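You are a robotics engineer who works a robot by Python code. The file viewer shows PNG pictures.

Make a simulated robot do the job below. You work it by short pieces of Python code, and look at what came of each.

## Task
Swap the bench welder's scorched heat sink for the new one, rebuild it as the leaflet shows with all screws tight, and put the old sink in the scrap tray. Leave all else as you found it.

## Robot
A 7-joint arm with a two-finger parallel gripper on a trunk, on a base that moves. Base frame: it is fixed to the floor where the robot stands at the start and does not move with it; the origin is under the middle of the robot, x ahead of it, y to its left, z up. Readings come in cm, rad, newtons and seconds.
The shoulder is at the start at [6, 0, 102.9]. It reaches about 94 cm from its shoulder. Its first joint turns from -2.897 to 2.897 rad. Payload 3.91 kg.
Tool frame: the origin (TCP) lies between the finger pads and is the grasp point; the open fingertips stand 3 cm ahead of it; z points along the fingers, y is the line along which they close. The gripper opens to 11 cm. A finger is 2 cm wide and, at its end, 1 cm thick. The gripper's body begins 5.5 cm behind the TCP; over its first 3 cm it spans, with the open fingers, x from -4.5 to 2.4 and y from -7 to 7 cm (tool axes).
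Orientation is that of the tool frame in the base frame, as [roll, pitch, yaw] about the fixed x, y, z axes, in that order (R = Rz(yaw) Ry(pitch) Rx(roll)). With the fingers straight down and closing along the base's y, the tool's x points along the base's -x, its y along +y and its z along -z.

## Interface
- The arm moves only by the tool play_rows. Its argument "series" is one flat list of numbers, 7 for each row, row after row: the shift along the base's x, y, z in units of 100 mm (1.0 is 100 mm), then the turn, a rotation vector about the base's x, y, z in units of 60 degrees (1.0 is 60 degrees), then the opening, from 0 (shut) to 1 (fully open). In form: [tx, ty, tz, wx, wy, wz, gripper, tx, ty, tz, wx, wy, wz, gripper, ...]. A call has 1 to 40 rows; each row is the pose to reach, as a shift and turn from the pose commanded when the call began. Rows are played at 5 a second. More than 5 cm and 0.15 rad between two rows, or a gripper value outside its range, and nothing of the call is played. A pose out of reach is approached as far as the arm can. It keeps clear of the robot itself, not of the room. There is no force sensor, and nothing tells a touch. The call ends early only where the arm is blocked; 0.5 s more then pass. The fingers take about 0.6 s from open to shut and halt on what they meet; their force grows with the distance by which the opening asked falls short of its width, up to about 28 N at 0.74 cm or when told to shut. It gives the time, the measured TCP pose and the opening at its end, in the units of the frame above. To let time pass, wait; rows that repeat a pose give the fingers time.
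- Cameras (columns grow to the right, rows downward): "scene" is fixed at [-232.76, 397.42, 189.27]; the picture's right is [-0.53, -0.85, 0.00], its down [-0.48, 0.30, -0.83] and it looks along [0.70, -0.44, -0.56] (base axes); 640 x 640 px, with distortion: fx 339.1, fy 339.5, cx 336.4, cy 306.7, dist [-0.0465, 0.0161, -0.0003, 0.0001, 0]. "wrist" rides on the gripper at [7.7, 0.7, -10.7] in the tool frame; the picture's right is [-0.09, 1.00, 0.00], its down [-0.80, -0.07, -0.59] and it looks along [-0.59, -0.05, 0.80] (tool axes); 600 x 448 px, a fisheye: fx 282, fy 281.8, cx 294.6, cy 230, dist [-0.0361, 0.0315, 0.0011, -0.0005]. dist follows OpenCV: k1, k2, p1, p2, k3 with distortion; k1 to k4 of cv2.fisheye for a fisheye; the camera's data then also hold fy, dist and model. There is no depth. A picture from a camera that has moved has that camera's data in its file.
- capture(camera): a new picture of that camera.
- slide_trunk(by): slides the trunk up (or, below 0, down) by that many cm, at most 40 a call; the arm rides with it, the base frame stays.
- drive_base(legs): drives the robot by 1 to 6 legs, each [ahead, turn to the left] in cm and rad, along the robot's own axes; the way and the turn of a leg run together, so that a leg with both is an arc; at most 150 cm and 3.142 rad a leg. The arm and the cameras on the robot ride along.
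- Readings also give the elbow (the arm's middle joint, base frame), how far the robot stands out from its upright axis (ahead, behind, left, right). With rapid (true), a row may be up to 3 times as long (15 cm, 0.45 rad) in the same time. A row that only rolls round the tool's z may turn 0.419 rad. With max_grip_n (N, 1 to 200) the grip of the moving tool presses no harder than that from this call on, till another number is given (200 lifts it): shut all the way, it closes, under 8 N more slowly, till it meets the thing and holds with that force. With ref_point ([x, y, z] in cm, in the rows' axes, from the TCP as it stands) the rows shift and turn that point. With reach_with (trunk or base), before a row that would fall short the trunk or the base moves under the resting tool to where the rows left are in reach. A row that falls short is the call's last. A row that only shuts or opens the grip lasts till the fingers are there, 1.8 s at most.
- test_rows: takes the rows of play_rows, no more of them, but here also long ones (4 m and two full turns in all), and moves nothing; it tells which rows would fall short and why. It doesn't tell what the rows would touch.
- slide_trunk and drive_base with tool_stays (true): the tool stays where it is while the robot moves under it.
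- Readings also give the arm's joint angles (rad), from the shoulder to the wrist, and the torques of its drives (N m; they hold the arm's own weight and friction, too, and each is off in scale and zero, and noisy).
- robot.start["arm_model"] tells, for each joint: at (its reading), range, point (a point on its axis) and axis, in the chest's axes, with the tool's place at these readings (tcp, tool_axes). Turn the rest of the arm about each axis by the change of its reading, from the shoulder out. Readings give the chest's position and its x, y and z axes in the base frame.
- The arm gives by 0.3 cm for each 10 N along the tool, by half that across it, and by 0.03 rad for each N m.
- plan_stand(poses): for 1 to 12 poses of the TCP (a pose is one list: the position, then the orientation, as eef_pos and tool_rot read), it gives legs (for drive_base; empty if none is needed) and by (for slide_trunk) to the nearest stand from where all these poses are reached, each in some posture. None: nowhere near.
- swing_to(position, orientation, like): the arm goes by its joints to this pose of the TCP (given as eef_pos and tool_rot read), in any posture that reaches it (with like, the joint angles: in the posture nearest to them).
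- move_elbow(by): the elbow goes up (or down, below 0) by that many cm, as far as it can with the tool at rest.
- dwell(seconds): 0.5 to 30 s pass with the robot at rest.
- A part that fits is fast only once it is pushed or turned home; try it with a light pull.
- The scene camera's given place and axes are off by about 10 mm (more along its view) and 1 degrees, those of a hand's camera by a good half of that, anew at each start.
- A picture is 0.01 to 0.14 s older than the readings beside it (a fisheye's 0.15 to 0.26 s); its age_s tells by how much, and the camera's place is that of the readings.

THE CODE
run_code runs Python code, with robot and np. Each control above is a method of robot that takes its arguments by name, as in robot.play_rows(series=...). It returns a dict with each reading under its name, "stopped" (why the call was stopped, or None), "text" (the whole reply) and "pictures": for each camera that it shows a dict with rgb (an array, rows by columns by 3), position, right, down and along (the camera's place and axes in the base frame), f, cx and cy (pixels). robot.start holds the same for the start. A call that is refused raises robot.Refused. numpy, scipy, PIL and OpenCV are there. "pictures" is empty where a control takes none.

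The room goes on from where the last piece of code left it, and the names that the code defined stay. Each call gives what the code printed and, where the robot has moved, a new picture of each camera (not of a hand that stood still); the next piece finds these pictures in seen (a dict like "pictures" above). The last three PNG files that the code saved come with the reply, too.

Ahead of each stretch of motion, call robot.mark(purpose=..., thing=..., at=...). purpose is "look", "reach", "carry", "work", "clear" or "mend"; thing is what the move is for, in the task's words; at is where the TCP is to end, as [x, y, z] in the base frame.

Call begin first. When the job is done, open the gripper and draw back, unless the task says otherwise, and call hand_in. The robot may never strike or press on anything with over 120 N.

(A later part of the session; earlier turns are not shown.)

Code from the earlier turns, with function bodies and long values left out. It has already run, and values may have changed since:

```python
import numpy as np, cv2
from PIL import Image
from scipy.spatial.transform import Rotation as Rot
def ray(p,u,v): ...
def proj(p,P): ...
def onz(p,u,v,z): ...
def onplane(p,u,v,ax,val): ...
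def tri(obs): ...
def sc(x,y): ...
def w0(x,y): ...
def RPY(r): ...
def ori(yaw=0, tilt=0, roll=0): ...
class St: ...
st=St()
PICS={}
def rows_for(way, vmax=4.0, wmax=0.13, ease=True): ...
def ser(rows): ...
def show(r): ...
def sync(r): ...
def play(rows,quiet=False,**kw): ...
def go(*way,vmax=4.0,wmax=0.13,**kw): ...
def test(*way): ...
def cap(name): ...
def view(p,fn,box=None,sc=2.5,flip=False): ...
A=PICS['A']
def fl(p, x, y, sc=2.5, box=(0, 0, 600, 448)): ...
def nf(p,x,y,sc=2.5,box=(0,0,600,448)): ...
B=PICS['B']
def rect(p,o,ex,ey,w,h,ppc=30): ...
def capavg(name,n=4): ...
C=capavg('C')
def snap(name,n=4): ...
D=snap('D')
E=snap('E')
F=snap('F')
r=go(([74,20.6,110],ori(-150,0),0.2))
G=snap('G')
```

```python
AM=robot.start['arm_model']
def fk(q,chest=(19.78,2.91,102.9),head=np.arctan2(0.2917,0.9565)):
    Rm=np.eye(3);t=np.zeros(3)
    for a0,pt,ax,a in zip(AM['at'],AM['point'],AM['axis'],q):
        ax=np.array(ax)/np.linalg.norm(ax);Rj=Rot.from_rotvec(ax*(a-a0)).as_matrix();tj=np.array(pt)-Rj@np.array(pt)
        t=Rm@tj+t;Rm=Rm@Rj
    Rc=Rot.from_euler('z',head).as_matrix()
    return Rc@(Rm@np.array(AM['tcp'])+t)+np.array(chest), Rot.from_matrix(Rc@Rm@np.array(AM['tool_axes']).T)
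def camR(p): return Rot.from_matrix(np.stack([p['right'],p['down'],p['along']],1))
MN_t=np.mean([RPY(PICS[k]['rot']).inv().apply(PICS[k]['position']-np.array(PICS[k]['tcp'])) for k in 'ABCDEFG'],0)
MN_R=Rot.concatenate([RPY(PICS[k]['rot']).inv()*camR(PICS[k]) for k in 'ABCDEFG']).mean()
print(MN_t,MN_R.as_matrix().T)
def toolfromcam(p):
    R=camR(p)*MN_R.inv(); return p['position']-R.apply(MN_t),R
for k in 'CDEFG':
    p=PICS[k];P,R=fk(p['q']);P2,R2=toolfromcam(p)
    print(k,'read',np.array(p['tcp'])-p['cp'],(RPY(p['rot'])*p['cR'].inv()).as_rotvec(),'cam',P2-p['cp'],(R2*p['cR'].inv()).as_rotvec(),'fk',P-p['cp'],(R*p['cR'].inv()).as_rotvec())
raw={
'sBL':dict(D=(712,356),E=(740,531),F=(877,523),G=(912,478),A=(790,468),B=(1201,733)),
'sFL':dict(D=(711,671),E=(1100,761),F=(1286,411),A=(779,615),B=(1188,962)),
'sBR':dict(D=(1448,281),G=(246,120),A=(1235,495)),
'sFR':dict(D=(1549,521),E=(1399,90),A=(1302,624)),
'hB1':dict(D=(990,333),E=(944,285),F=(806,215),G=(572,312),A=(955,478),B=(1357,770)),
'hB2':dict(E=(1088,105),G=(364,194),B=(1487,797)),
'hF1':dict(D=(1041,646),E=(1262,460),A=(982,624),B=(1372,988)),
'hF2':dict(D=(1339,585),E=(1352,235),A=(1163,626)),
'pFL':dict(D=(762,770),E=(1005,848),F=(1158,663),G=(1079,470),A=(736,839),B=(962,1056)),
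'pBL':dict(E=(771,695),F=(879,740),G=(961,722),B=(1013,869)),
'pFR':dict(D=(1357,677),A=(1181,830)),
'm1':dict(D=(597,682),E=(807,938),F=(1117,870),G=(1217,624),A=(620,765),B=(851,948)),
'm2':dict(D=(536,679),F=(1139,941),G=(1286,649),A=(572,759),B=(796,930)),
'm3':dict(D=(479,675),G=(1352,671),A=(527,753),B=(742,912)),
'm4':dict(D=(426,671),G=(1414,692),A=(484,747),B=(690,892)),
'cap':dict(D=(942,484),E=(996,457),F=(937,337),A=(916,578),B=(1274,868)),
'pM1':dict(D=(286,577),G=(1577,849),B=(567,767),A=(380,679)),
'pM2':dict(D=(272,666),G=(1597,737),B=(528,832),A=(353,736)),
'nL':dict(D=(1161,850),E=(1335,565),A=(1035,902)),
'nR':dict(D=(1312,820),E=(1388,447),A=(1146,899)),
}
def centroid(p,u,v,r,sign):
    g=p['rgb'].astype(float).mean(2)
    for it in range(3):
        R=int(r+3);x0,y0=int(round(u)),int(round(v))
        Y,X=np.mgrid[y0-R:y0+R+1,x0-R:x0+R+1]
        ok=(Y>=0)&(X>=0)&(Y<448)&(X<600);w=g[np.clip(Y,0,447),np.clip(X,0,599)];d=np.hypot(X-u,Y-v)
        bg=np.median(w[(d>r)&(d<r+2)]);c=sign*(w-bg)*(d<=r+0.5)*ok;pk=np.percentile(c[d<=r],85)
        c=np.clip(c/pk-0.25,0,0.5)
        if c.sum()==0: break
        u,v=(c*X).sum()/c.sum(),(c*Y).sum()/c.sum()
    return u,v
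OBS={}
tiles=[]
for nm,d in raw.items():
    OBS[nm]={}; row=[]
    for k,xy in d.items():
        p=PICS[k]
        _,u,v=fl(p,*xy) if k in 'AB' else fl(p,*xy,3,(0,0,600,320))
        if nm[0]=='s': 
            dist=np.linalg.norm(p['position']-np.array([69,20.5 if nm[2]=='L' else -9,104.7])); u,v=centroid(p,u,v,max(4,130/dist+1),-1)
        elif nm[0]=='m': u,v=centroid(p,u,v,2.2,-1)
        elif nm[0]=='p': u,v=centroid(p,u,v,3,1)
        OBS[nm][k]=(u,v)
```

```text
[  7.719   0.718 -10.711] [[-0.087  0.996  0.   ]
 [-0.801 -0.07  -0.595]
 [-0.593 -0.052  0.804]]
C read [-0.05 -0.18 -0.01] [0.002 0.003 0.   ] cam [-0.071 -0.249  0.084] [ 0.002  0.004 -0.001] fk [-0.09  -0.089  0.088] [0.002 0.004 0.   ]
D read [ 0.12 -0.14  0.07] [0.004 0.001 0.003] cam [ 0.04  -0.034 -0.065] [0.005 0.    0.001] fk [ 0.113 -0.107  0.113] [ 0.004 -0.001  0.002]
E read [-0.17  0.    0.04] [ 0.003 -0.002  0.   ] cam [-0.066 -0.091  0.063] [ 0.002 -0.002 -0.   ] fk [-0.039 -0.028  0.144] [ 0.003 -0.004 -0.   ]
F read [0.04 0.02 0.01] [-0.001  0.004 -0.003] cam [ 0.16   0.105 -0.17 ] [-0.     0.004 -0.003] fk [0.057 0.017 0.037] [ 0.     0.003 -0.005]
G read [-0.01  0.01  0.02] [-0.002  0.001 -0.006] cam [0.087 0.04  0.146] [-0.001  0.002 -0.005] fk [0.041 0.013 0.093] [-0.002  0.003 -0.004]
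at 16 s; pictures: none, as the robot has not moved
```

```python
from scipy.optimize import least_squares
def mkcam(p,P,R,Mt,MR):
    q=dict(p);q['position']=P+R.apply(Mt);m=(R*MR).as_matrix();q['right'],q['down'],q['along']=m[:,0],m[:,1],m[:,2];return q
def prior(p):
    P1,R1=np.array(p['tcp']),RPY(p['rot']);P2,R2=toolfromcam(p)
    if p.get('q') is not None and p.get('usefk',True):
        P3,R3=fk(p['q']); P3=P3+FKOFF
        return (P1+P2+3*P3)/5,Rot.concatenate([R1,R2,R3]).mean([1,1,3]),0.04,0.001
    return (P1+P2)/2,Rot.concatenate([R1,R2]).mean(),0.08,0.002
FKOFF=np.mean([(np.array(PICS[k]['tcp'])+toolfromcam(PICS[k])[0])/2-fk(PICS[k]['q'])[0] for k in 'DEFG'],0);print('fkoff',FKOFF)
def bundle(OBS,verbose=True):
    ks=sorted({k for d in OBS.values() for k in d});ns=list(OBS)
    pri={k:prior(PICS[k]) for k in ks}
    X0=np.array([tri([(PICS[k],*uv) for k,uv in OBS[n].items()])[0] for n in ns])
    byk={k:([i for i,n in enumerate(ns) if k in OBS[n]],np.array([OBS[n][k] for n in ns if k in OBS[n]])) for k in ks}
    def unpack(x):
        Mt=MN_t+x[:3];MR=Rot.from_rotvec(x[3:6])*MN_R
        poses={k:(pri[k][0]+x[6+6*i:9+6*i],Rot.from_rotvec(x[9+6*i:12+6*i])*pri[k][1]) for i,k in enumerate(ks)}
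        return Mt,MR,poses,x[6+6*len(ks):].reshape(-1,3)
    def f(x):
        Mt,MR,poses,X=unpack(x);res=[x[:3]/0.5,x[3:6]/0.01]
        for i,k in enumerate(ks):
            res+=[x[6+6*i:9+6*i]/pri[k][2],x[9+6*i:12+6*i]/pri[k][3]]
            res.append(((proj(mkcam(PICS[k],*poses[k],Mt,MR),X[byk[k][0]])-byk[k][1])/0.35).ravel())
        return np.concatenate(res)
    x0=np.concatenate([np.zeros(6+6*len(ks)),X0.ravel()])
    sol=least_squares(f,x0,loss='soft_l1',x_scale='jac')
    Mt,MR,poses,X=unpack(sol.x);sd=np.sqrt(np.diag(np.linalg.inv(sol.jac.T@sol.jac)))
    if verbose:
        print('mount',Mt,sol.x[:6],'sd',sd[:6],'cost',sol.cost,len(sol.fun)-len(x0))
        for i,k in enumerate(ks):
            e=proj(mkcam(PICS[k],*poses[k],Mt,MR),X[byk[k][0]])-byk[k][1]
            print(k,sol.x[6+6*i:12+6*i],'rms',np.sqrt((e**2).mean()).round(2),[(ns[j],ee.round(1)) for j,ee in zip(byk[k][0],e) if np.abs(ee).max()>0.8])
        for j,n in enumerate(ns): print(n,X[j],sd[6+6*len(ks)+3*j:9+6*len(ks)+3*j])
    return Mt,MR,poses,dict(zip(ns,X))
Mt,MR,POSES,PTS=bundle(OBS)
```

```text
fkoff [-0.018  0.015 -0.082]
mount [  7.457   0.842 -10.461] [-0.262  0.124  0.25  -0.008 -0.001  0.001] sd [0.071 0.062 0.483 0.001 0.002 0.005] cost 95.30851066021765 106
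A [ 0.024 -0.273 -0.229 -0.005  0.005 -0.   ] rms 0.21 []
B [-0.001  0.047  0.137  0.     0.    -0.001] rms 0.32 [('cap', array([-1.4, -0.2]))]
D [-0.03   0.014  0.003  0.    -0.001 -0.004] rms 0.21 []
E [ 0.045  0.013 -0.036  0.001 -0.    -0.001] rms 0.26 [('sBL', array([-0.1,  1. ]))]
F [-0.092 -0.065  0.161  0.     0.001  0.023] rms 0.28 []
G [ 0.032  0.019 -0.015 -0.001 -0.     0.025] rms 0.19 []
sBL [ 74.813  20.647 103.791] [0.048 0.043 0.484]
sFL [ 63.807  20.61  103.745] [0.051 0.055 0.478]
sBR [ 74.818  -8.439 104.07 ] [0.152 0.14  0.495]
sFR [ 64.024  -8.625 103.963] [0.139 0.159 0.485]
hB1 [ 74.803  11.035 103.792] [0.058 0.052 0.486]
hB2 [ 74.837   1.237 103.931] [0.1   0.124 0.493]
hF1 [ 63.871  10.938 103.69 ] [0.064 0.061 0.478]
hF2 [ 63.976   1.018 103.747] [0.098 0.095 0.481]
pFL [61.989 23.669 79.88 ] [0.066 0.077 0.533]
pBL [76.55  23.696 79.941] [0.069 0.063 0.56 ]
pFR [ 62.196 -11.507  80.516] [0.182 0.256 0.656]
m1 [67.247 33.391 79.954] [0.087 0.096 0.536]
m2 [67.239 37.416 79.928] [0.105 0.116 0.539]
m3 [67.223 41.439 79.874] [0.123 0.141 0.543]
m4 [67.191 45.492 79.804] [0.14  0.165 0.546]
cap [71.323 13.005 98.818] [0.063 0.053 0.492]
pM1 [73.015 59.536 79.091] [0.221 0.279 0.581]
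pM2 [66.314 59.539 79.023] [0.205 0.283 0.571]
nL [55.417  3.882 86.418] [0.113 0.116 0.522]
nR [54.966 -4.056 86.45 ] [0.144 0.158 0.535]
at 16 s; pictures: none, as the robot has not moved
```

```python
def flow(a,b,box):
    ga=a['rgb'].astype(np.float32).mean(2)[box[1]:box[3],box[0]:box[2]];gb=b['rgb'].astype(np.float32).mean(2)[box[1]:box[3],box[0]:box[2]]
    return np.array(cv2.phaseCorrelate(ga,gb,cv2.createHanningWindow(ga.shape[::-1],cv2.CV_32F))[0])
bx=[(80,40,220,130),(440,30,560,180),(350,150,450,280),(240,180,380,300)]
print([flow(G,seen['wrist'],b) for b in bx],G['age_s'],seen['wrist']['age_s'])
r=robot.dwell(seconds=0.5); st.last=r; print(r['text'])
G2=snap('G2');print([flow(G,G2,b) for b in bx],G2['age_s'],G2['position'],G['position'])
```

```text
[array([-0.001, -0.001]), array([-0.022,  0.035]), array([-0.003,  0.509]), array([-0.017, -0.008])] 0.205 0.205
clock: 16.3
eef_pos: [73.98, 20.61, 110.03]
tool_rot: [-3.141, 0.005, 0.523]
gripper_width: 2.18
joint angles: [-0.389, 0.382, -0.496, 1.52, 0.185, 1.288, 2.787]
joint torques: [-0.09, -19.15, -1.1, -7.25, 0.0, -0.11, 0.01]
elbow: [39.78, 14.52, 136.89]
trunk travel left (down, up): [-47.4, 13.6]
robot x, y, heading: [19.66, 2.94, 0.29]
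stands out: [67.3, 25.1, 25.8, 25.8]
chest position: [19.77, 2.9, 102.91]
chest axes: [[0.9565, 0.2917, -0.0001], [-0.2917, 0.9565, -0.0001], [0.0, 0.0001, 1.0]]
[array([0.004, 5.8  ]), array([ 1.694, -6.243]), array([ 3.4  , -2.098]), array([3.622, 0.299])] 0.216 [ 81.15  23.87 120.85] [ 81.17  23.85 120.84]
at 16 s; pictures: scene, wrist
```

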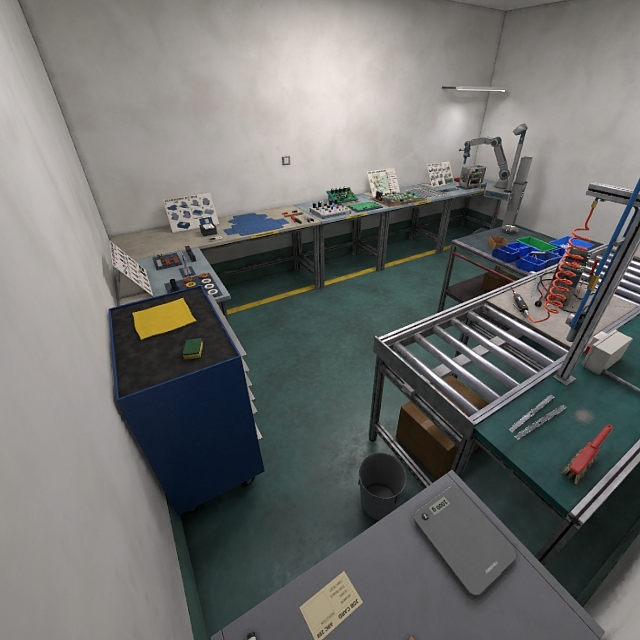

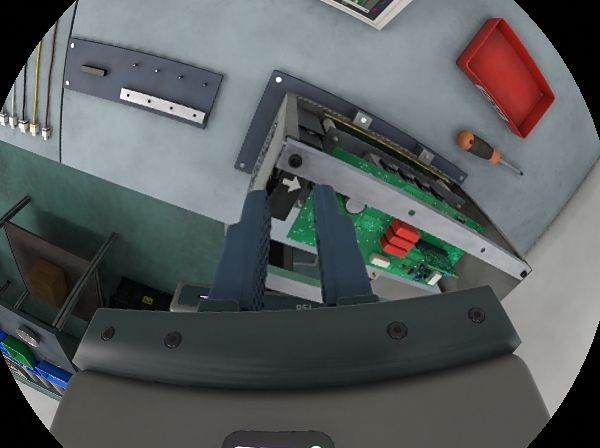

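```python
_snap=snap
def snap(name,n=4,wait=True):
    if wait: st.last=robot.dwell(seconds=0.5)
    p=_snap(name,n); return p
def laststep(p0,R0_,p1,R1):
    rv=(R1*R0_.inv()).as_rotvec();d=np.array(p1,float)-p0;n=max(np.ceil(np.linalg.norm(d)/4),np.ceil(np.linalg.norm(rv)/.13));return np.concatenate([d/n,rv/n])
A['step']=laststep([28.85,-20.9,105.38],ori(),[52,20,120],ori(10,10))
B['step']=np.array([0.3,1.0,0,0,0,0.02])
D['step']=laststep([76,32,112],ori(0,22),[67,14,118],ori())
E['step']=laststep([67,14,118],ori(),[71,17.5,114.5],ori(-50))
F['step']=laststep([71,17.5,114.5],ori(-50),[73.5,20,112],ori(-100))
G['step']=laststep([73.5,20,112],ori(-100),[74,20.6,110],ori(-150))
def bundle(OBS,verbose=True,extra=None):
    ks=sorted({k for d in OBS.values() for k in d});ns=list(OBS)
    pri={k:prior(PICS[k]) for k in ks};n=len(ks)
    X0=np.array([tri([(PICS[k],*uv) for k,uv in OBS[m].items()])[0] for m in ns])
    byk={k:([i for i,m in enumerate(ns) if k in OBS[m]],np.array([OBS[m][k] for m in ns if k in OBS[m]])) for k in ks}
    def unpack(x):
        Mt=MN_t+x[:3];MR=Rot.from_rotvec(x[3:6])*MN_R;poses={}
        for i,k in enumerate(ks):
            d=x[6+7*i:12+7*i]-x[12+7*i]*PICS[k].get('step',np.zeros(6))
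            poses[k]=(pri[k][0]+d[:3],Rot.from_rotvec(d[3:])*pri[k][1])
        return Mt,MR,poses,x[6+7*n:].reshape(-1,3)
    def f(x):
        Mt,MR,poses,X=unpack(x);res=[x[:3]/0.4,x[3:6]/0.01]
        for i,k in enumerate(ks):
            res+=[x[6+7*i:9+7*i]/pri[k][2],x[9+7*i:12+7*i]/pri[k][3],[(x[12+7*i]-0.1)/0.15]]
            res.append(((proj(mkcam(PICS[k],*poses[k],Mt,MR),X[byk[k][0]])-byk[k][1])/0.35).ravel())
        if extra: res.append(extra(Mt,MR,dict(zip(ns,X))))
        return np.concatenate(res)
    x0=np.concatenate([np.zeros(6+7*n),X0.ravel()])
    sol=least_squares(f,x0,loss='soft_l1',x_scale='jac')
    Mt,MR,poses,X=unpack(sol.x);sd=np.sqrt(np.diag(np.linalg.inv(sol.jac.T@sol.jac)))
    if verbose:
        print('mount',Mt,sol.x[:6],'sd',sd[:6],'cost',sol.cost,len(sol.fun)-len(x0))
        for i,k in enumerate(ks):
            e=proj(mkcam(PICS[k],*poses[k],Mt,MR),X[byk[k][0]])-byk[k][1]
            print(k,sol.x[6+7*i:13+7*i],'rms',np.sqrt((e**2).mean()).round(2),[(ns[j],ee.round(1)) for j,ee in zip(byk[k][0],e) if np.abs(ee).max()>0.8])
        for j,m in enumerate(ns): print(m,X[j],sd[6+7*n+3*j:9+7*n+3*j])
    for k in ks: CAM[k]=mkcam(PICS[k],*poses[k],Mt,MR)
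    return Mt,MR,poses,dict(zip(ns,X))
CAM={}
# carry features from G to G2 by tracking
g1=cv2.cvtColor(G['rgb'],cv2.COLOR_RGB2GRAY);g2=cv2.cvtColor(G2['rgb'],cv2.COLOR_RGB2GRAY)
for nm,d in OBS.items():
    if 'G' in d:
        q,ok,_=cv2.calcOpticalFlowPyrLK(g1,g2,np.float32([[d['G']]]),None,winSize=(11,11),maxLevel=2); u,v=map(float,q[0,0])
        if nm[0]=='m': u,v=centroid(G2,u,v,2.2,-1)
        elif nm[0]=='p': u,v=centroid(G2,u,v,3,1)
        d['G2']=(u,v)
def flat(Mt,MR,X):
    return np.array([X['sBL'][2]-X['sFL'][2],X['sBL'][2]-X['sBR'][2],X['sFL'][2]-X['sFR'][2],X['m1'][2]-X['m4'][2],X['pFL'][2]-X['pBL'][2],X['pFL'][2]-X['pFR'][2],X['hB1'][2]-X['hB2'][2],X['hF1'][2]-X['hF2'][2],X['hB1'][2]-X['hF1'][2]])/0.03
Mt,MR,POSES,PTS=bundle(OBS,extra=flat)
view(G2,'a.png',(230,130,360,260),9,True)
view(D,'b.png',(380,160,470,280),9,True)
view(D,'c.png',(120,180,210,300),9,True)
```

```text
mount [  7.396   0.751 -10.381] [-0.323  0.033  0.33  -0.008  0.002 -0.001] sd [0.071 0.063 0.535 0.001 0.001 0.005] cost 32.25551789183959 139
A [ 0.215 -0.015 -0.063 -0.003  0.002  0.     0.099] rms 0.17 []
B [-0.017  0.004  0.066 -0.     0.001  0.001  0.044] rms 0.27 [('cap', array([-1.3, -0.1]))]
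D [-0.04  -0.003  0.073  0.    -0.001 -0.     0.011] rms 0.21 []
E [ 0.087  0.004 -0.018  0.     0.     0.     0.013] rms 0.18 []
F [-0.034  0.006  0.079  0.     0.    -0.     0.306] rms 0.15 []
G [-0.012  0.004 -0.03   0.     0.     0.     0.316] rms 0.1 []
G2 [ 0.017 -0.008 -0.047 -0.     0.     0.     0.1  ] rms 0.1 []
sBL [ 74.713  20.652 103.825] [0.04  0.043 0.535]
sFL [ 63.794  20.517 103.822] [0.054 0.058 0.535]
sBR [ 75.134  -8.674 103.825] [0.143 0.164 0.536]
sFR [ 64.178  -8.765 103.825] [0.156 0.164 0.535]
hB1 [ 74.843  11.015 103.704] [0.055 0.065 0.536]
hB2 [ 74.987   1.051 103.708] [0.096 0.115 0.537]
hF1 [ 63.907  10.889 103.695] [0.074 0.067 0.536]
hF2 [ 64.066   0.959 103.693] [0.113 0.108 0.536]
pFL [61.938 23.568 80.035] [0.067 0.078 0.575]
pBL [76.432 23.743 80.034] [0.058 0.056 0.575]
pFR [ 62.39  -11.791  80.037] [0.194 0.175 0.575]
m1 [67.07  33.237 80.337] [0.076 0.098 0.573]
m2 [67.007 37.198 80.36 ] [0.092 0.118 0.575]
m3 [66.969 41.158 80.346] [0.109 0.139 0.576]
m4 [66.893 45.143 80.34 ] [0.126 0.157 0.573]
cap [71.338 12.98  98.787] [0.059 0.06  0.543]
pM1 [72.469 58.791 79.978] [0.198 0.244 0.585]
pM2 [65.897 58.779 79.861] [0.186 0.248 0.582]
nL [55.474  3.799 86.39 ] [0.138 0.122 0.569]
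nR [55.058 -4.166 86.354] [0.171 0.166 0.576]
at 16 s; pictures: a.png, b.png, c.png
```

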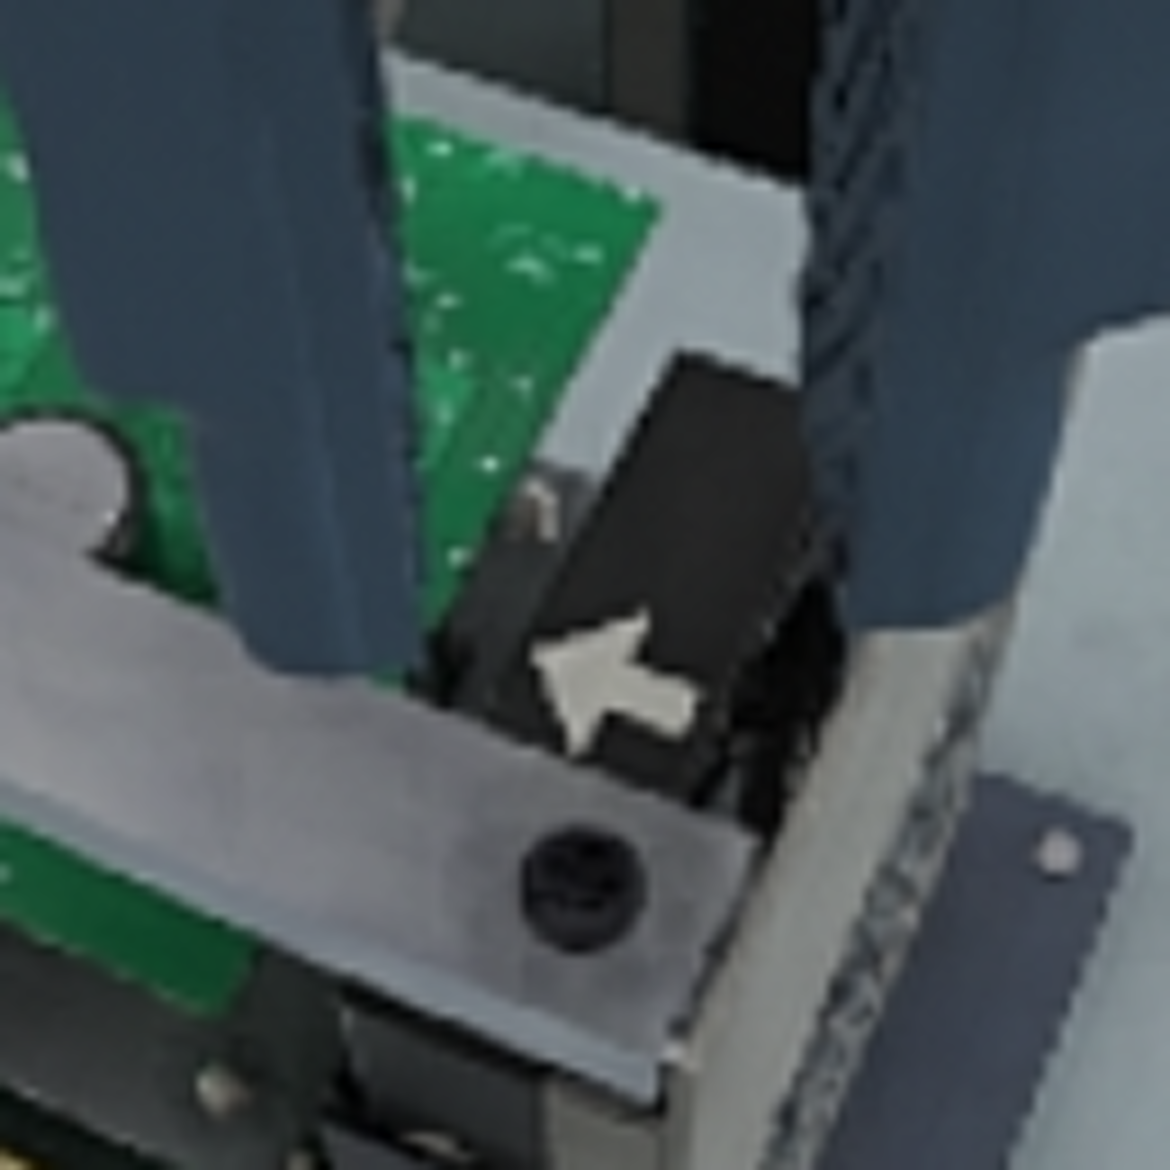

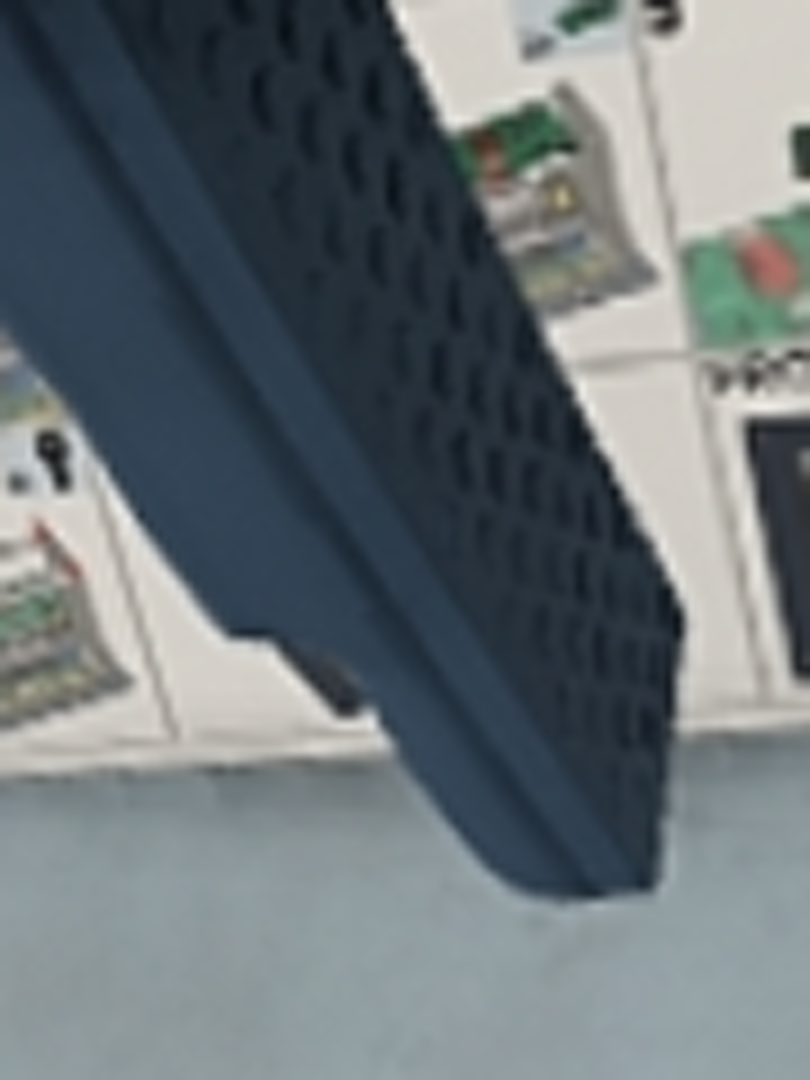

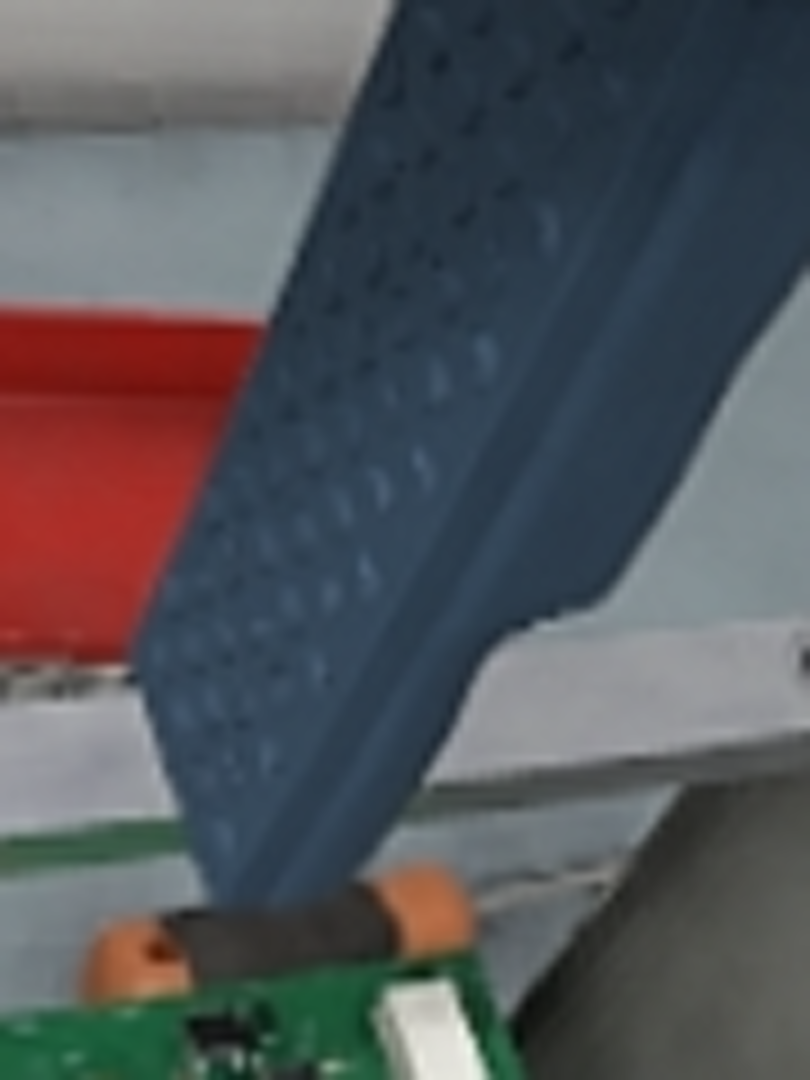

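```python
def toolcam(Mt,MR): return mkcam(G2,np.zeros(3),Rot.identity(),Mt,MR)
tc=toolcam(Mt,MR)
FT=[((1,5.5),fl(tc,660,888,9,(380,160,470,280))[1:]),((-1,5.5),fl(tc,684,620,9,(380,160,470,280))[1:]),((-1,-5.5),fl(tc,133,660,9,(120,180,210,300))[1:]),
    ((1,-5.5),fl(tc,1033,618)[1:]),((1,1.09),fl(tc,425,678,9,(230,130,360,260))[1:]),((1,-1.09),fl(tc,848,628,9,(230,130,360,260))[1:])]
for xy,uv in FT: print(xy,np.round(uv,1),'on z=3',onz(tc,*uv,3),'on y',onplane(tc,*uv,1,xy[1]))
view(E,'a.png',(170,160,400,280),7,True)
view(C,'b.png',(140,170,260,280),9,True)
```

```text
(1, 5.5) [396.1 180.8] on z=3 [0.422 5.888 3.   ] on y [0.949 5.5   1.989]
(-1, 5.5) [393.4 210.6] on z=3 [-1.548  5.93   3.   ] on y [-0.805  5.5    1.888]
(-1, -5.5) [194.7 226.1] on z=3 [-1.578 -6.031  3.   ] on y [-0.876 -5.5    1.953]
(1, -5.5) [186.1 200.1] on z=3 [ 0.276 -6.032  3.   ] on y [ 0.834 -5.5    1.951]
(1, 1.09) [312.2 184.1] on z=3 [0.504 1.202 3.   ] on y [ 2.223  1.09  -0.337]
(1, -1.09) [265.2 189.7] on z=3 [ 0.402 -1.334  3.   ] on y [ 1.222 -1.09   1.433]
at 16 s; pictures: a.png, b.png
```

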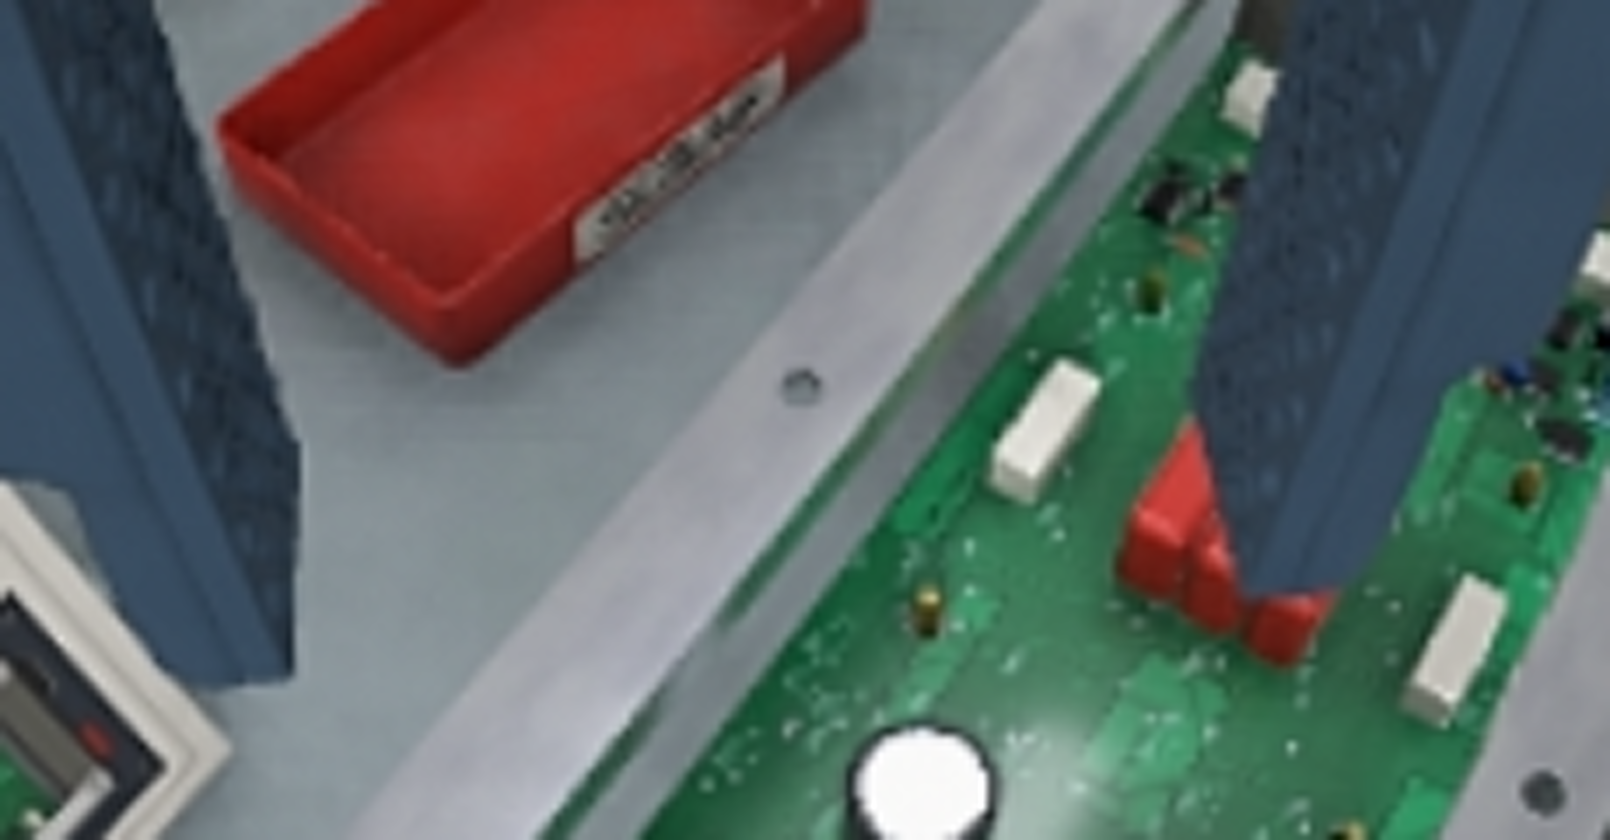

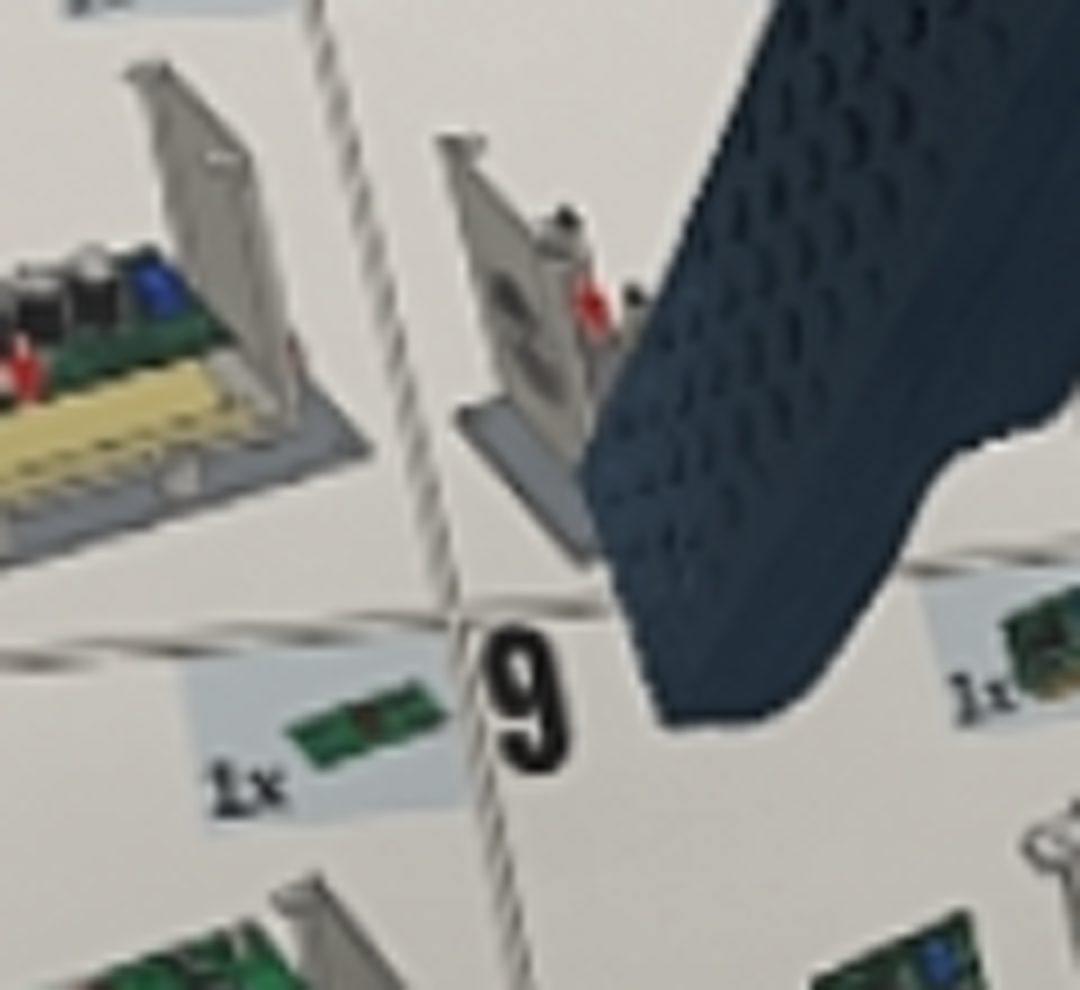

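```python
C['step']=laststep([63.53,37.1,119.95],ori(27,10),[88,39,98],ori(0,48)); C['tcp']=np.array(C['tcp'])
b3=(0,0,600,320)
for nm,d in {'l9':dict(C=(1197,357),D=(609,119),E=(299,448)),'l10':dict(C=(1422,325),D=(739,104),E=(410,327),F=(297,726)),'lc':dict(C=(1671,765),E=(699,441),F=(600,608),G=(655,860)),
   'lr':dict(C=(1478,723),D=(753,297),E=(559,503),F=(552,768)),'ls':dict(C=(1617,698),E=(641,437),F=(560,648),D=(851,306)),'l8':dict(C=(915,381),E=(202,562)),'l7':dict(C=(627,395),E=(123,652)),'l3':dict(C=(890,112),E=(68,437))}.items():
    OBS[nm]={k:fl(PICS[k],*xy,3,b3)[1:] for k,xy in d.items()}
Mt,MR,POSES,PTS=bundle(OBS,extra=flat)
tc=toolcam(Mt,MR)
for xy,uv in FT[:4]: print(xy,np.round(uv,1),'on y',onplane(tc,*uv,1,xy[1]))
```

```text
mount [ 7.34   0.774 -9.551] [-0.379  0.056  1.16  -0.008  0.003  0.001] sd [0.066 0.047 0.174 0.001 0.001 0.004] cost 70.22783445888251 165
A [ 0.223 -0.011 -0.106 -0.003  0.002  0.     0.1  ] rms 0.16 []
B [-0.001 -0.043  0.038 -0.001  0.001  0.001  0.123] rms 0.27 [('cap', array([-1.3, -0.1]))]
C [ 0.003  0.015 -0.001 -0.     0.     0.     0.024] rms 0.22 []
D [-0.054 -0.005  0.065  0.    -0.002 -0.     0.022] rms 0.28 [('ls', array([1.2, 0.5]))]
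E [ 0.091  0.004 -0.033  0.     0.     0.     0.01 ] rms 1.11 [('l7', array([ 7. , -0.3]))]
F [-0.039  0.002  0.086  0.     0.    -0.     0.301] rms 0.28 [('lc', array([-0.5, -1. ]))]
G [-0.012  0.003 -0.013 -0.     0.     0.     0.311] rms 0.14 []
G2 [ 0.015 -0.005 -0.029 -0.    -0.    -0.     0.1  ] rms 0.11 []
sBL [ 74.712  20.641 103.11 ] [0.041 0.04  0.206]
sFL [ 63.856  20.532 103.104] [0.051 0.057 0.206]
sBR [ 75.066  -8.503 103.11 ] [0.108 0.152 0.206]
sFR [ 64.178  -8.575 103.107] [0.131 0.15  0.208]
hB1 [ 74.819  11.063 102.99 ] [0.048 0.063 0.206]
hB2 [ 74.938   1.159 102.993] [0.075 0.111 0.207]
hF1 [ 63.946  10.96  102.98 ] [0.07  0.062 0.207]
hF2 [ 64.085   1.089 102.977] [0.1   0.098 0.209]
pFL [62.013 23.575 79.427] [0.063 0.075 0.282]
pBL [76.428 23.713 79.426] [0.057 0.049 0.283]
pFR [ 62.412 -11.599  79.429] [0.162 0.159 0.283]
m1 [67.14  33.181 79.734] [0.061 0.092 0.283]
m2 [67.09  37.122 79.759] [0.071 0.11  0.288]
m3 [67.062 41.062 79.744] [0.083 0.129 0.29 ]
m4 [66.995 45.027 79.737] [0.094 0.145 0.284]
cap [71.338 13.025 98.1  ] [0.057 0.059 0.223]
pM1 [72.574 58.589 79.384] [0.15  0.221 0.316]
pM2 [66.035 58.596 79.259] [0.134 0.227 0.306]
nL [55.551  3.933 85.778] [0.127 0.106 0.291]
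nR [55.122 -3.984 85.741] [0.152 0.146 0.3  ]
l9 [98.044 30.802 93.575] [0.157 0.075 0.176]
l10 [98.211 22.457 93.61 ] [0.134 0.096 0.193]
lc [89.631 14.453 78.615] [0.119 0.137 0.319]
lr [91.792 23.189 82.52 ] [0.135 0.078 0.256]
ls [91.187 16.972 81.511] [0.134 0.113 0.285]
l8 [97.858 38.843 93.704] [0.177 0.06  0.156]
l7 [99.531 47.316 93.435] [0.284 0.127 0.152]
l3 [102.297  38.866 101.224] [0.168 0.083 0.156]
(1, 5.5) [396.1 180.8] on y [0.904 5.5   2.798]
(-1, 5.5) [393.4 210.6] on y [-0.853  5.5    2.707]
(-1, -5.5) [194.7 226.1] on y [-0.922 -5.5    2.799]
(1, -5.5) [186.1 200.1] on y [ 0.787 -5.5    2.802]
at 16 s; pictures: none, as the robot has not moved
```

```python
del OBS['l7']
def extra(Mt,MR,X):
    t=toolcam(Mt,MR)
    e=[(proj(t,[0.87*xy[0],xy[1],2.9])[0]-np.array(uv))/0.7 for xy,uv in FT[:4]]
    return np.concatenate([flat(Mt,MR,X)]+e)
Mt,MR,POSES,PTS=bundle(OBS,extra=extra,verbose=False); print(Mt); tc=toolcam(Mt,MR)
for k in ('sBL','sFL','sBR','sFR','hB1','hF1','m1','m4','pFL'): print(k,PTS[k])
def cam(p):
    P,R,_,_=prior(p); return mkcam(p,P,R,Mt,MR)
robot.mark(purpose='reach',thing='rear-left rail screw',at=[74.7,20.64,105.9])
r=go(([74.69,20.64,108],None,0.16),([74.69,20.64,106.4],None,0.16))
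H=snap('H'); print(st.last['text']); cH=cam(H)
def overlay(c,fn,pts,box,sc=9,segs=()):
    im=cv2.resize(c['rgb'][box[1]:box[3],box[0]:box[2]],None,fx=sc,fy=sc,interpolation=cv2.INTER_CUBIC)
    if GAM!=1: im=(255*(im/255.)**GAM).astype(np.uint8)
    im=im.copy()
    T=lambda P:((proj(c,P)-np.array(box[:2])+0.5)*sc-0.5)
    for P in pts:
        for q in T(P): cv2.circle(im,(int(round(q[0])),int(round(q[1]))),2,(255,0,0),-1)
    for S in segs:
        S=np.array(S,float);L=np.concatenate([np.linspace(S[i],S[i+1],12) for i in range(len(S)-1)])
        cv2.polylines(im,[np.round(T(L)).astype(np.int32)],False,(255,255,0),1)
    Image.fromarray(im[::-1,::-1]).save(fn)
GAM=0.6
def circ(c,r,n=16): a=np.linspace(0,2*np.pi,n+1); return np.array(c)+r*np.stack([np.cos(a),np.sin(a),0*a],1)
sx,sy=PTS['sBL'][:2]
overlay(cH,'a.png',[circ([sx,sy,102.9],0.43),circ([sx,sy,103.25],0.43)],(250,150,340,230),12)
```

```text
[ 7.365  0.799 -9.437]
sBL [ 74.722  20.648 102.967]
sFL [ 63.848  20.582 102.962]
sBR [ 74.95   -8.541 102.968]
sFR [ 64.047  -8.564 102.965]
hB1 [ 74.788  11.053 102.846]
hF1 [ 63.899  10.995 102.837]
m1 [67.193 33.243 79.546]
m4 [67.098 45.112 79.549]
pFL [62.017 23.641 79.245]
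{'clock': 17.2, 'eef_pos': [74.61, 20.44, 106.54], 'tool_rot': [-3.139, 0.005, 0.523], 'gripper_width': 1.81, 'stopped': None, 'joint angles': [-0.375, 0.424, -0.487, 1.567, 0.208, 1.206, 2.766], 'elbow': [41.27, 14.68, 136.39]}
err [-0.08 -0.2   0.14] [-0.     0.006 -0.001]
clock: 17.7
eef_pos: [74.63, 20.49, 106.55]
tool_rot: [-3.141, 0.005, 0.523]
gripper_width: 1.81
joint angles: [-0.377, 0.424, -0.487, 1.567, 0.208, 1.206, 2.766]
joint torques: [-0.19, -19.59, -1.25, -7.08, -0.01, -0.1, 0.04]
elbow: [41.5, 14.98, 136.19]
trunk travel left (down, up): [-47.4, 13.6]
robot x, y, heading: [19.66, 2.94, 0.29]
stands out: [67.9, 25.1, 25.8, 25.8]
chest position: [19.77, 2.9, 102.91]
chest axes: [[0.9565, 0.2917, -0.0001], [-0.2917, 0.9565, -0.0001], [0.0, 0.0001, 1.0]]
at 18 s; pictures: scene, wrist, a.png
```

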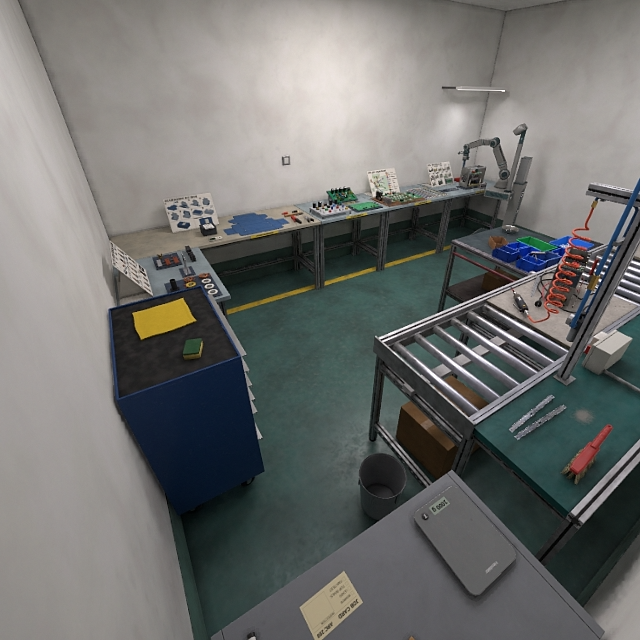

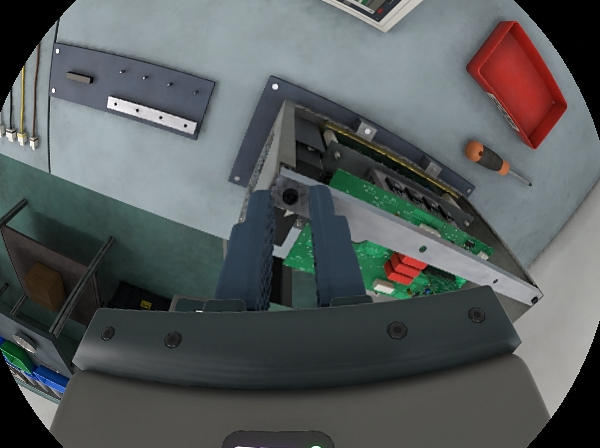

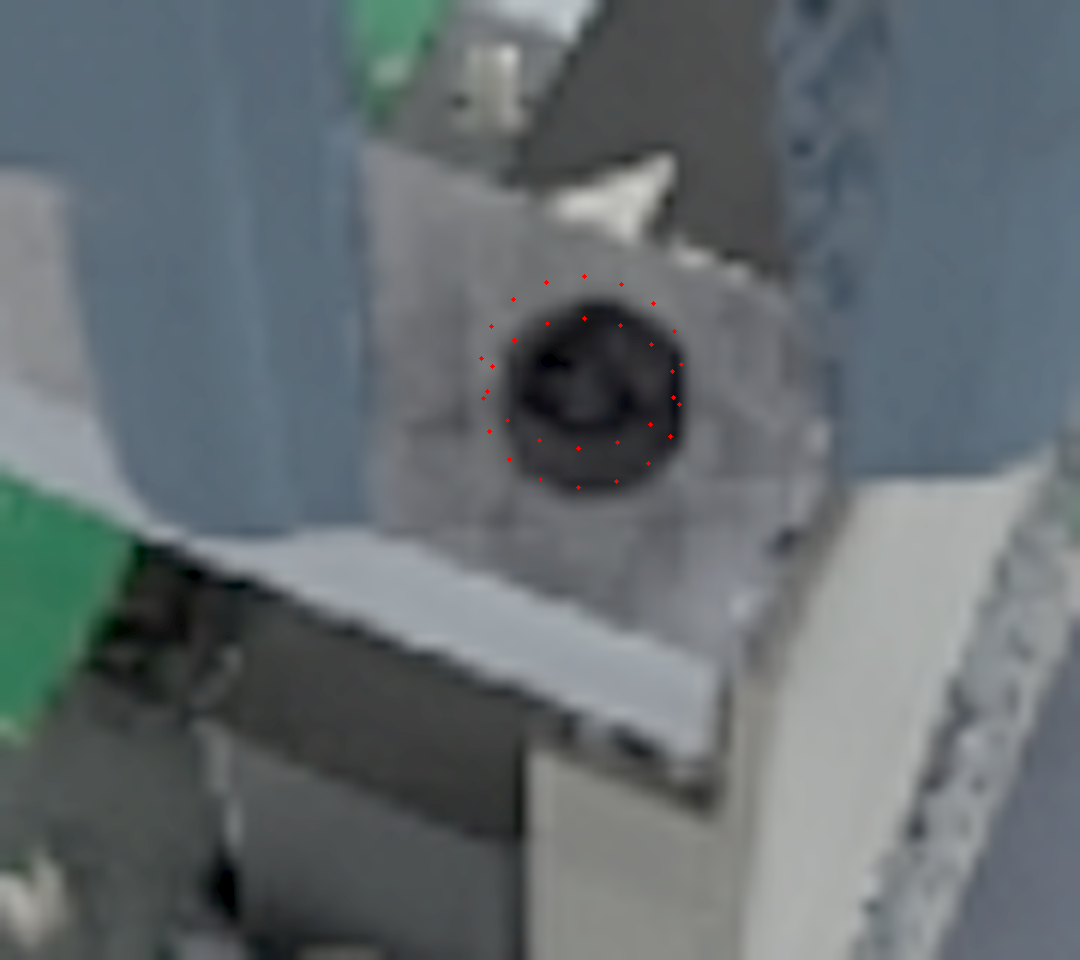

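```python
def feat(k,names):
    p=PICS[k];c=cam(p);out={}
    for nm in names:
        u,v=proj(c,PTS[nm])[0];dist=np.linalg.norm(c['position']-PTS[nm])
        if not(8<u<592 and 8<v<300): continue
        if nm[0]=='s': u,v=centroid(p,u,v,max(4,115/dist+1.5),-1)
        elif nm[0]=='m': u,v=centroid(p,u,v,max(2.2,75/dist),-1)
        elif nm[0]=='p': u,v=centroid(p,u,v,max(3,120/dist),1)
        elif nm[0]=='h': u,v=centroid(p,u,v,max(3,75/dist+1),-1)
        out[nm]=(u,v)
    return out
def pnp(k,obs,verbose=True):
    p=PICS[k];P,R,sp,sr=prior(p);X=np.array([PTS[n] for n in obs]);U=np.array(list(obs.values()))
    def f(x): return np.concatenate([x[:3]/0.08,x[3:]/0.002,((proj(mkcam(p,P+x[:3],Rot.from_rotvec(x[3:])*R,Mt,MR),X)-U)/0.35).ravel()])
    sol=least_squares(f,np.zeros(6),loss='soft_l1',x_scale='jac');x=sol.x
    P,R=P+x[:3],Rot.from_rotvec(x[3:])*R;CAM[k]=mkcam(p,P,R,Mt,MR);POSES[k]=(P,R)
    if verbose: print(k,'tcp',P,'-cmd',P-p['cp'],(R*p['cR'].inv()).as_rotvec(),'res',{n:e.round(1).tolist() for n,e in zip(obs,proj(CAM[k],X)-U)})
    return P,R
o=feat('H',['sBL','sBR','hB1','hB2','pFL','pBL','m1','m2','m3','m4','pM1','pM2'])
P,R=pnp('H',o)
for n,uv in o.items(): OBS[n]['H']=uv
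Mt,MR,POSES,PTS=bundle(OBS,extra=extra,verbose=False); tc=toolcam(Mt,MR); print(Mt,PTS['sBL'],PTS['hB1'],POSES['H'][0],fk(H['q'])[0]+FKOFF)
print('screw in tool',POSES['H'][1].inv().apply(PTS['sBL']-POSES['H'][0]))
```

```text
H tcp [ 74.682  20.602 106.544] -cmd [-0.008 -0.038  0.144] [-0.002  0.003 -0.002] res {'sBL': [0.0, -0.1], 'hB1': [-0.1, 0.0], 'hB2': [0.1, 0.3], 'pFL': [0.1, -0.1], 'pBL': [0.1, 0.1], 'm1': [0.0, -0.1], 'm2': [-0.0, 0.2], 'm3': [0.1, -0.0], 'm4': [-0.0, -0.1], 'pM1': [-0.2, -0.0], 'pM2': [-0.1, 0.1]}
[ 7.372  0.805 -9.447] [ 74.715  20.656 102.944] [ 74.781  11.051 102.814] [ 74.668  20.609 106.506] [ 74.634  20.692 106.436]
screw in tool [ 0.075 -0.016  3.563]
at 18 s; pictures: none, as the robot has not moved
```

```python
def rd(r): print('t',r['clock'],'pos-cmd',np.array(r['eef_pos'])-st.p,'fk-cmd',fk(r['joint angles'])[0]+FKOFF-st.p,'rot',(RPY(r['tool_rot'])*st.R.inv()).as_rotvec(),'w',r['gripper_width'],'q7',r['joint angles'][6],'tq',r['joint torques'],r['stopped'] or '')
def turn(deg,dz=0,g=None,step=0.40,**kw):
    n=int(np.ceil(abs(np.radians(deg))/step));p0=st.p.copy();R=st.R;g=st.g if g is None else g
    rows=[(p0+np.array([0,0,dz*i/n]),Rot.from_euler('z',deg*i/n,degrees=True)*R,g) for i in range(1,n+1)]
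    return rows
r=go(([74.73,20.68,105.68],None,0.16),quiet=True); rd(r)
r=go((None,None,0.0),quiet=True); rd(r)
I=snap('I'); rd(st.last)
robot.mark(purpose='work',thing='rear-left rail screw',at=[74.73,20.68,105.68])
r=play(turn(45,step=0.2),quiet=True); rd(r)
J=snap('J'); rd(st.last)
def zoom(ps,fn,box=(255,155,325,225),sc=10):
    ims=[cv2.resize(p['rgb'][box[1]:box[3],box[0]:box[2]],None,fx=sc,fy=sc,interpolation=cv2.INTER_CUBIC)[::-1,::-1] for p in ps]
    Image.fromarray((255*(np.concatenate(ims,1)/255.)**GAM).astype(np.uint8)).save(fn)
zoom([I,J],'a.png')
```

```text
t 18.1 pos-cmd [-0.07 -0.04  0.21] fk-cmd [-0.017 -0.112  0.148] rot [-0.001  0.003 -0.001] w 1.81 q7 2.763 tq [0.37, -18.05, -0.77, -5.91, -0.02, 0.07, 0.0] 
t 18.6 pos-cmd [-0.07 -0.01  0.24] fk-cmd [-0.007 -0.02   0.181] rot [ 0.     0.001 -0.002] w 0.77 q7 2.763 tq [0.25, -17.64, -0.94, -6.26, -0.06, -0.06, 0.02] 
t 19.1 pos-cmd [-0.07 -0.01  0.24] fk-cmd [-0.047 -0.026  0.181] rot [ 0.     0.001 -0.002] w 0.77 q7 2.763 tq [-0.1, -17.76, -1.32, -6.15, -0.09, -0.13, 0.07] 
t 20.3 pos-cmd [-0.07 -0.03  0.24] fk-cmd [0.02  0.019 0.176] rot [ 0.001 -0.005 -0.001] w 0.76 q7 2.033 tq [-0.27, -17.4, -0.22, -5.11, 0.06, -0.1, 0.01] 
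t 20.8 pos-cmd [-0.07 -0.03  0.24] fk-cmd [0.02  0.019 0.176] rot [ 0.001 -0.005 -0.001] w 0.76 q7 2.033 tq [-0.54, -16.91, -0.42, -5.34, 0.07, -0.01, 0.07]
at 21 s; pictures: scene, wrist, a.png
```

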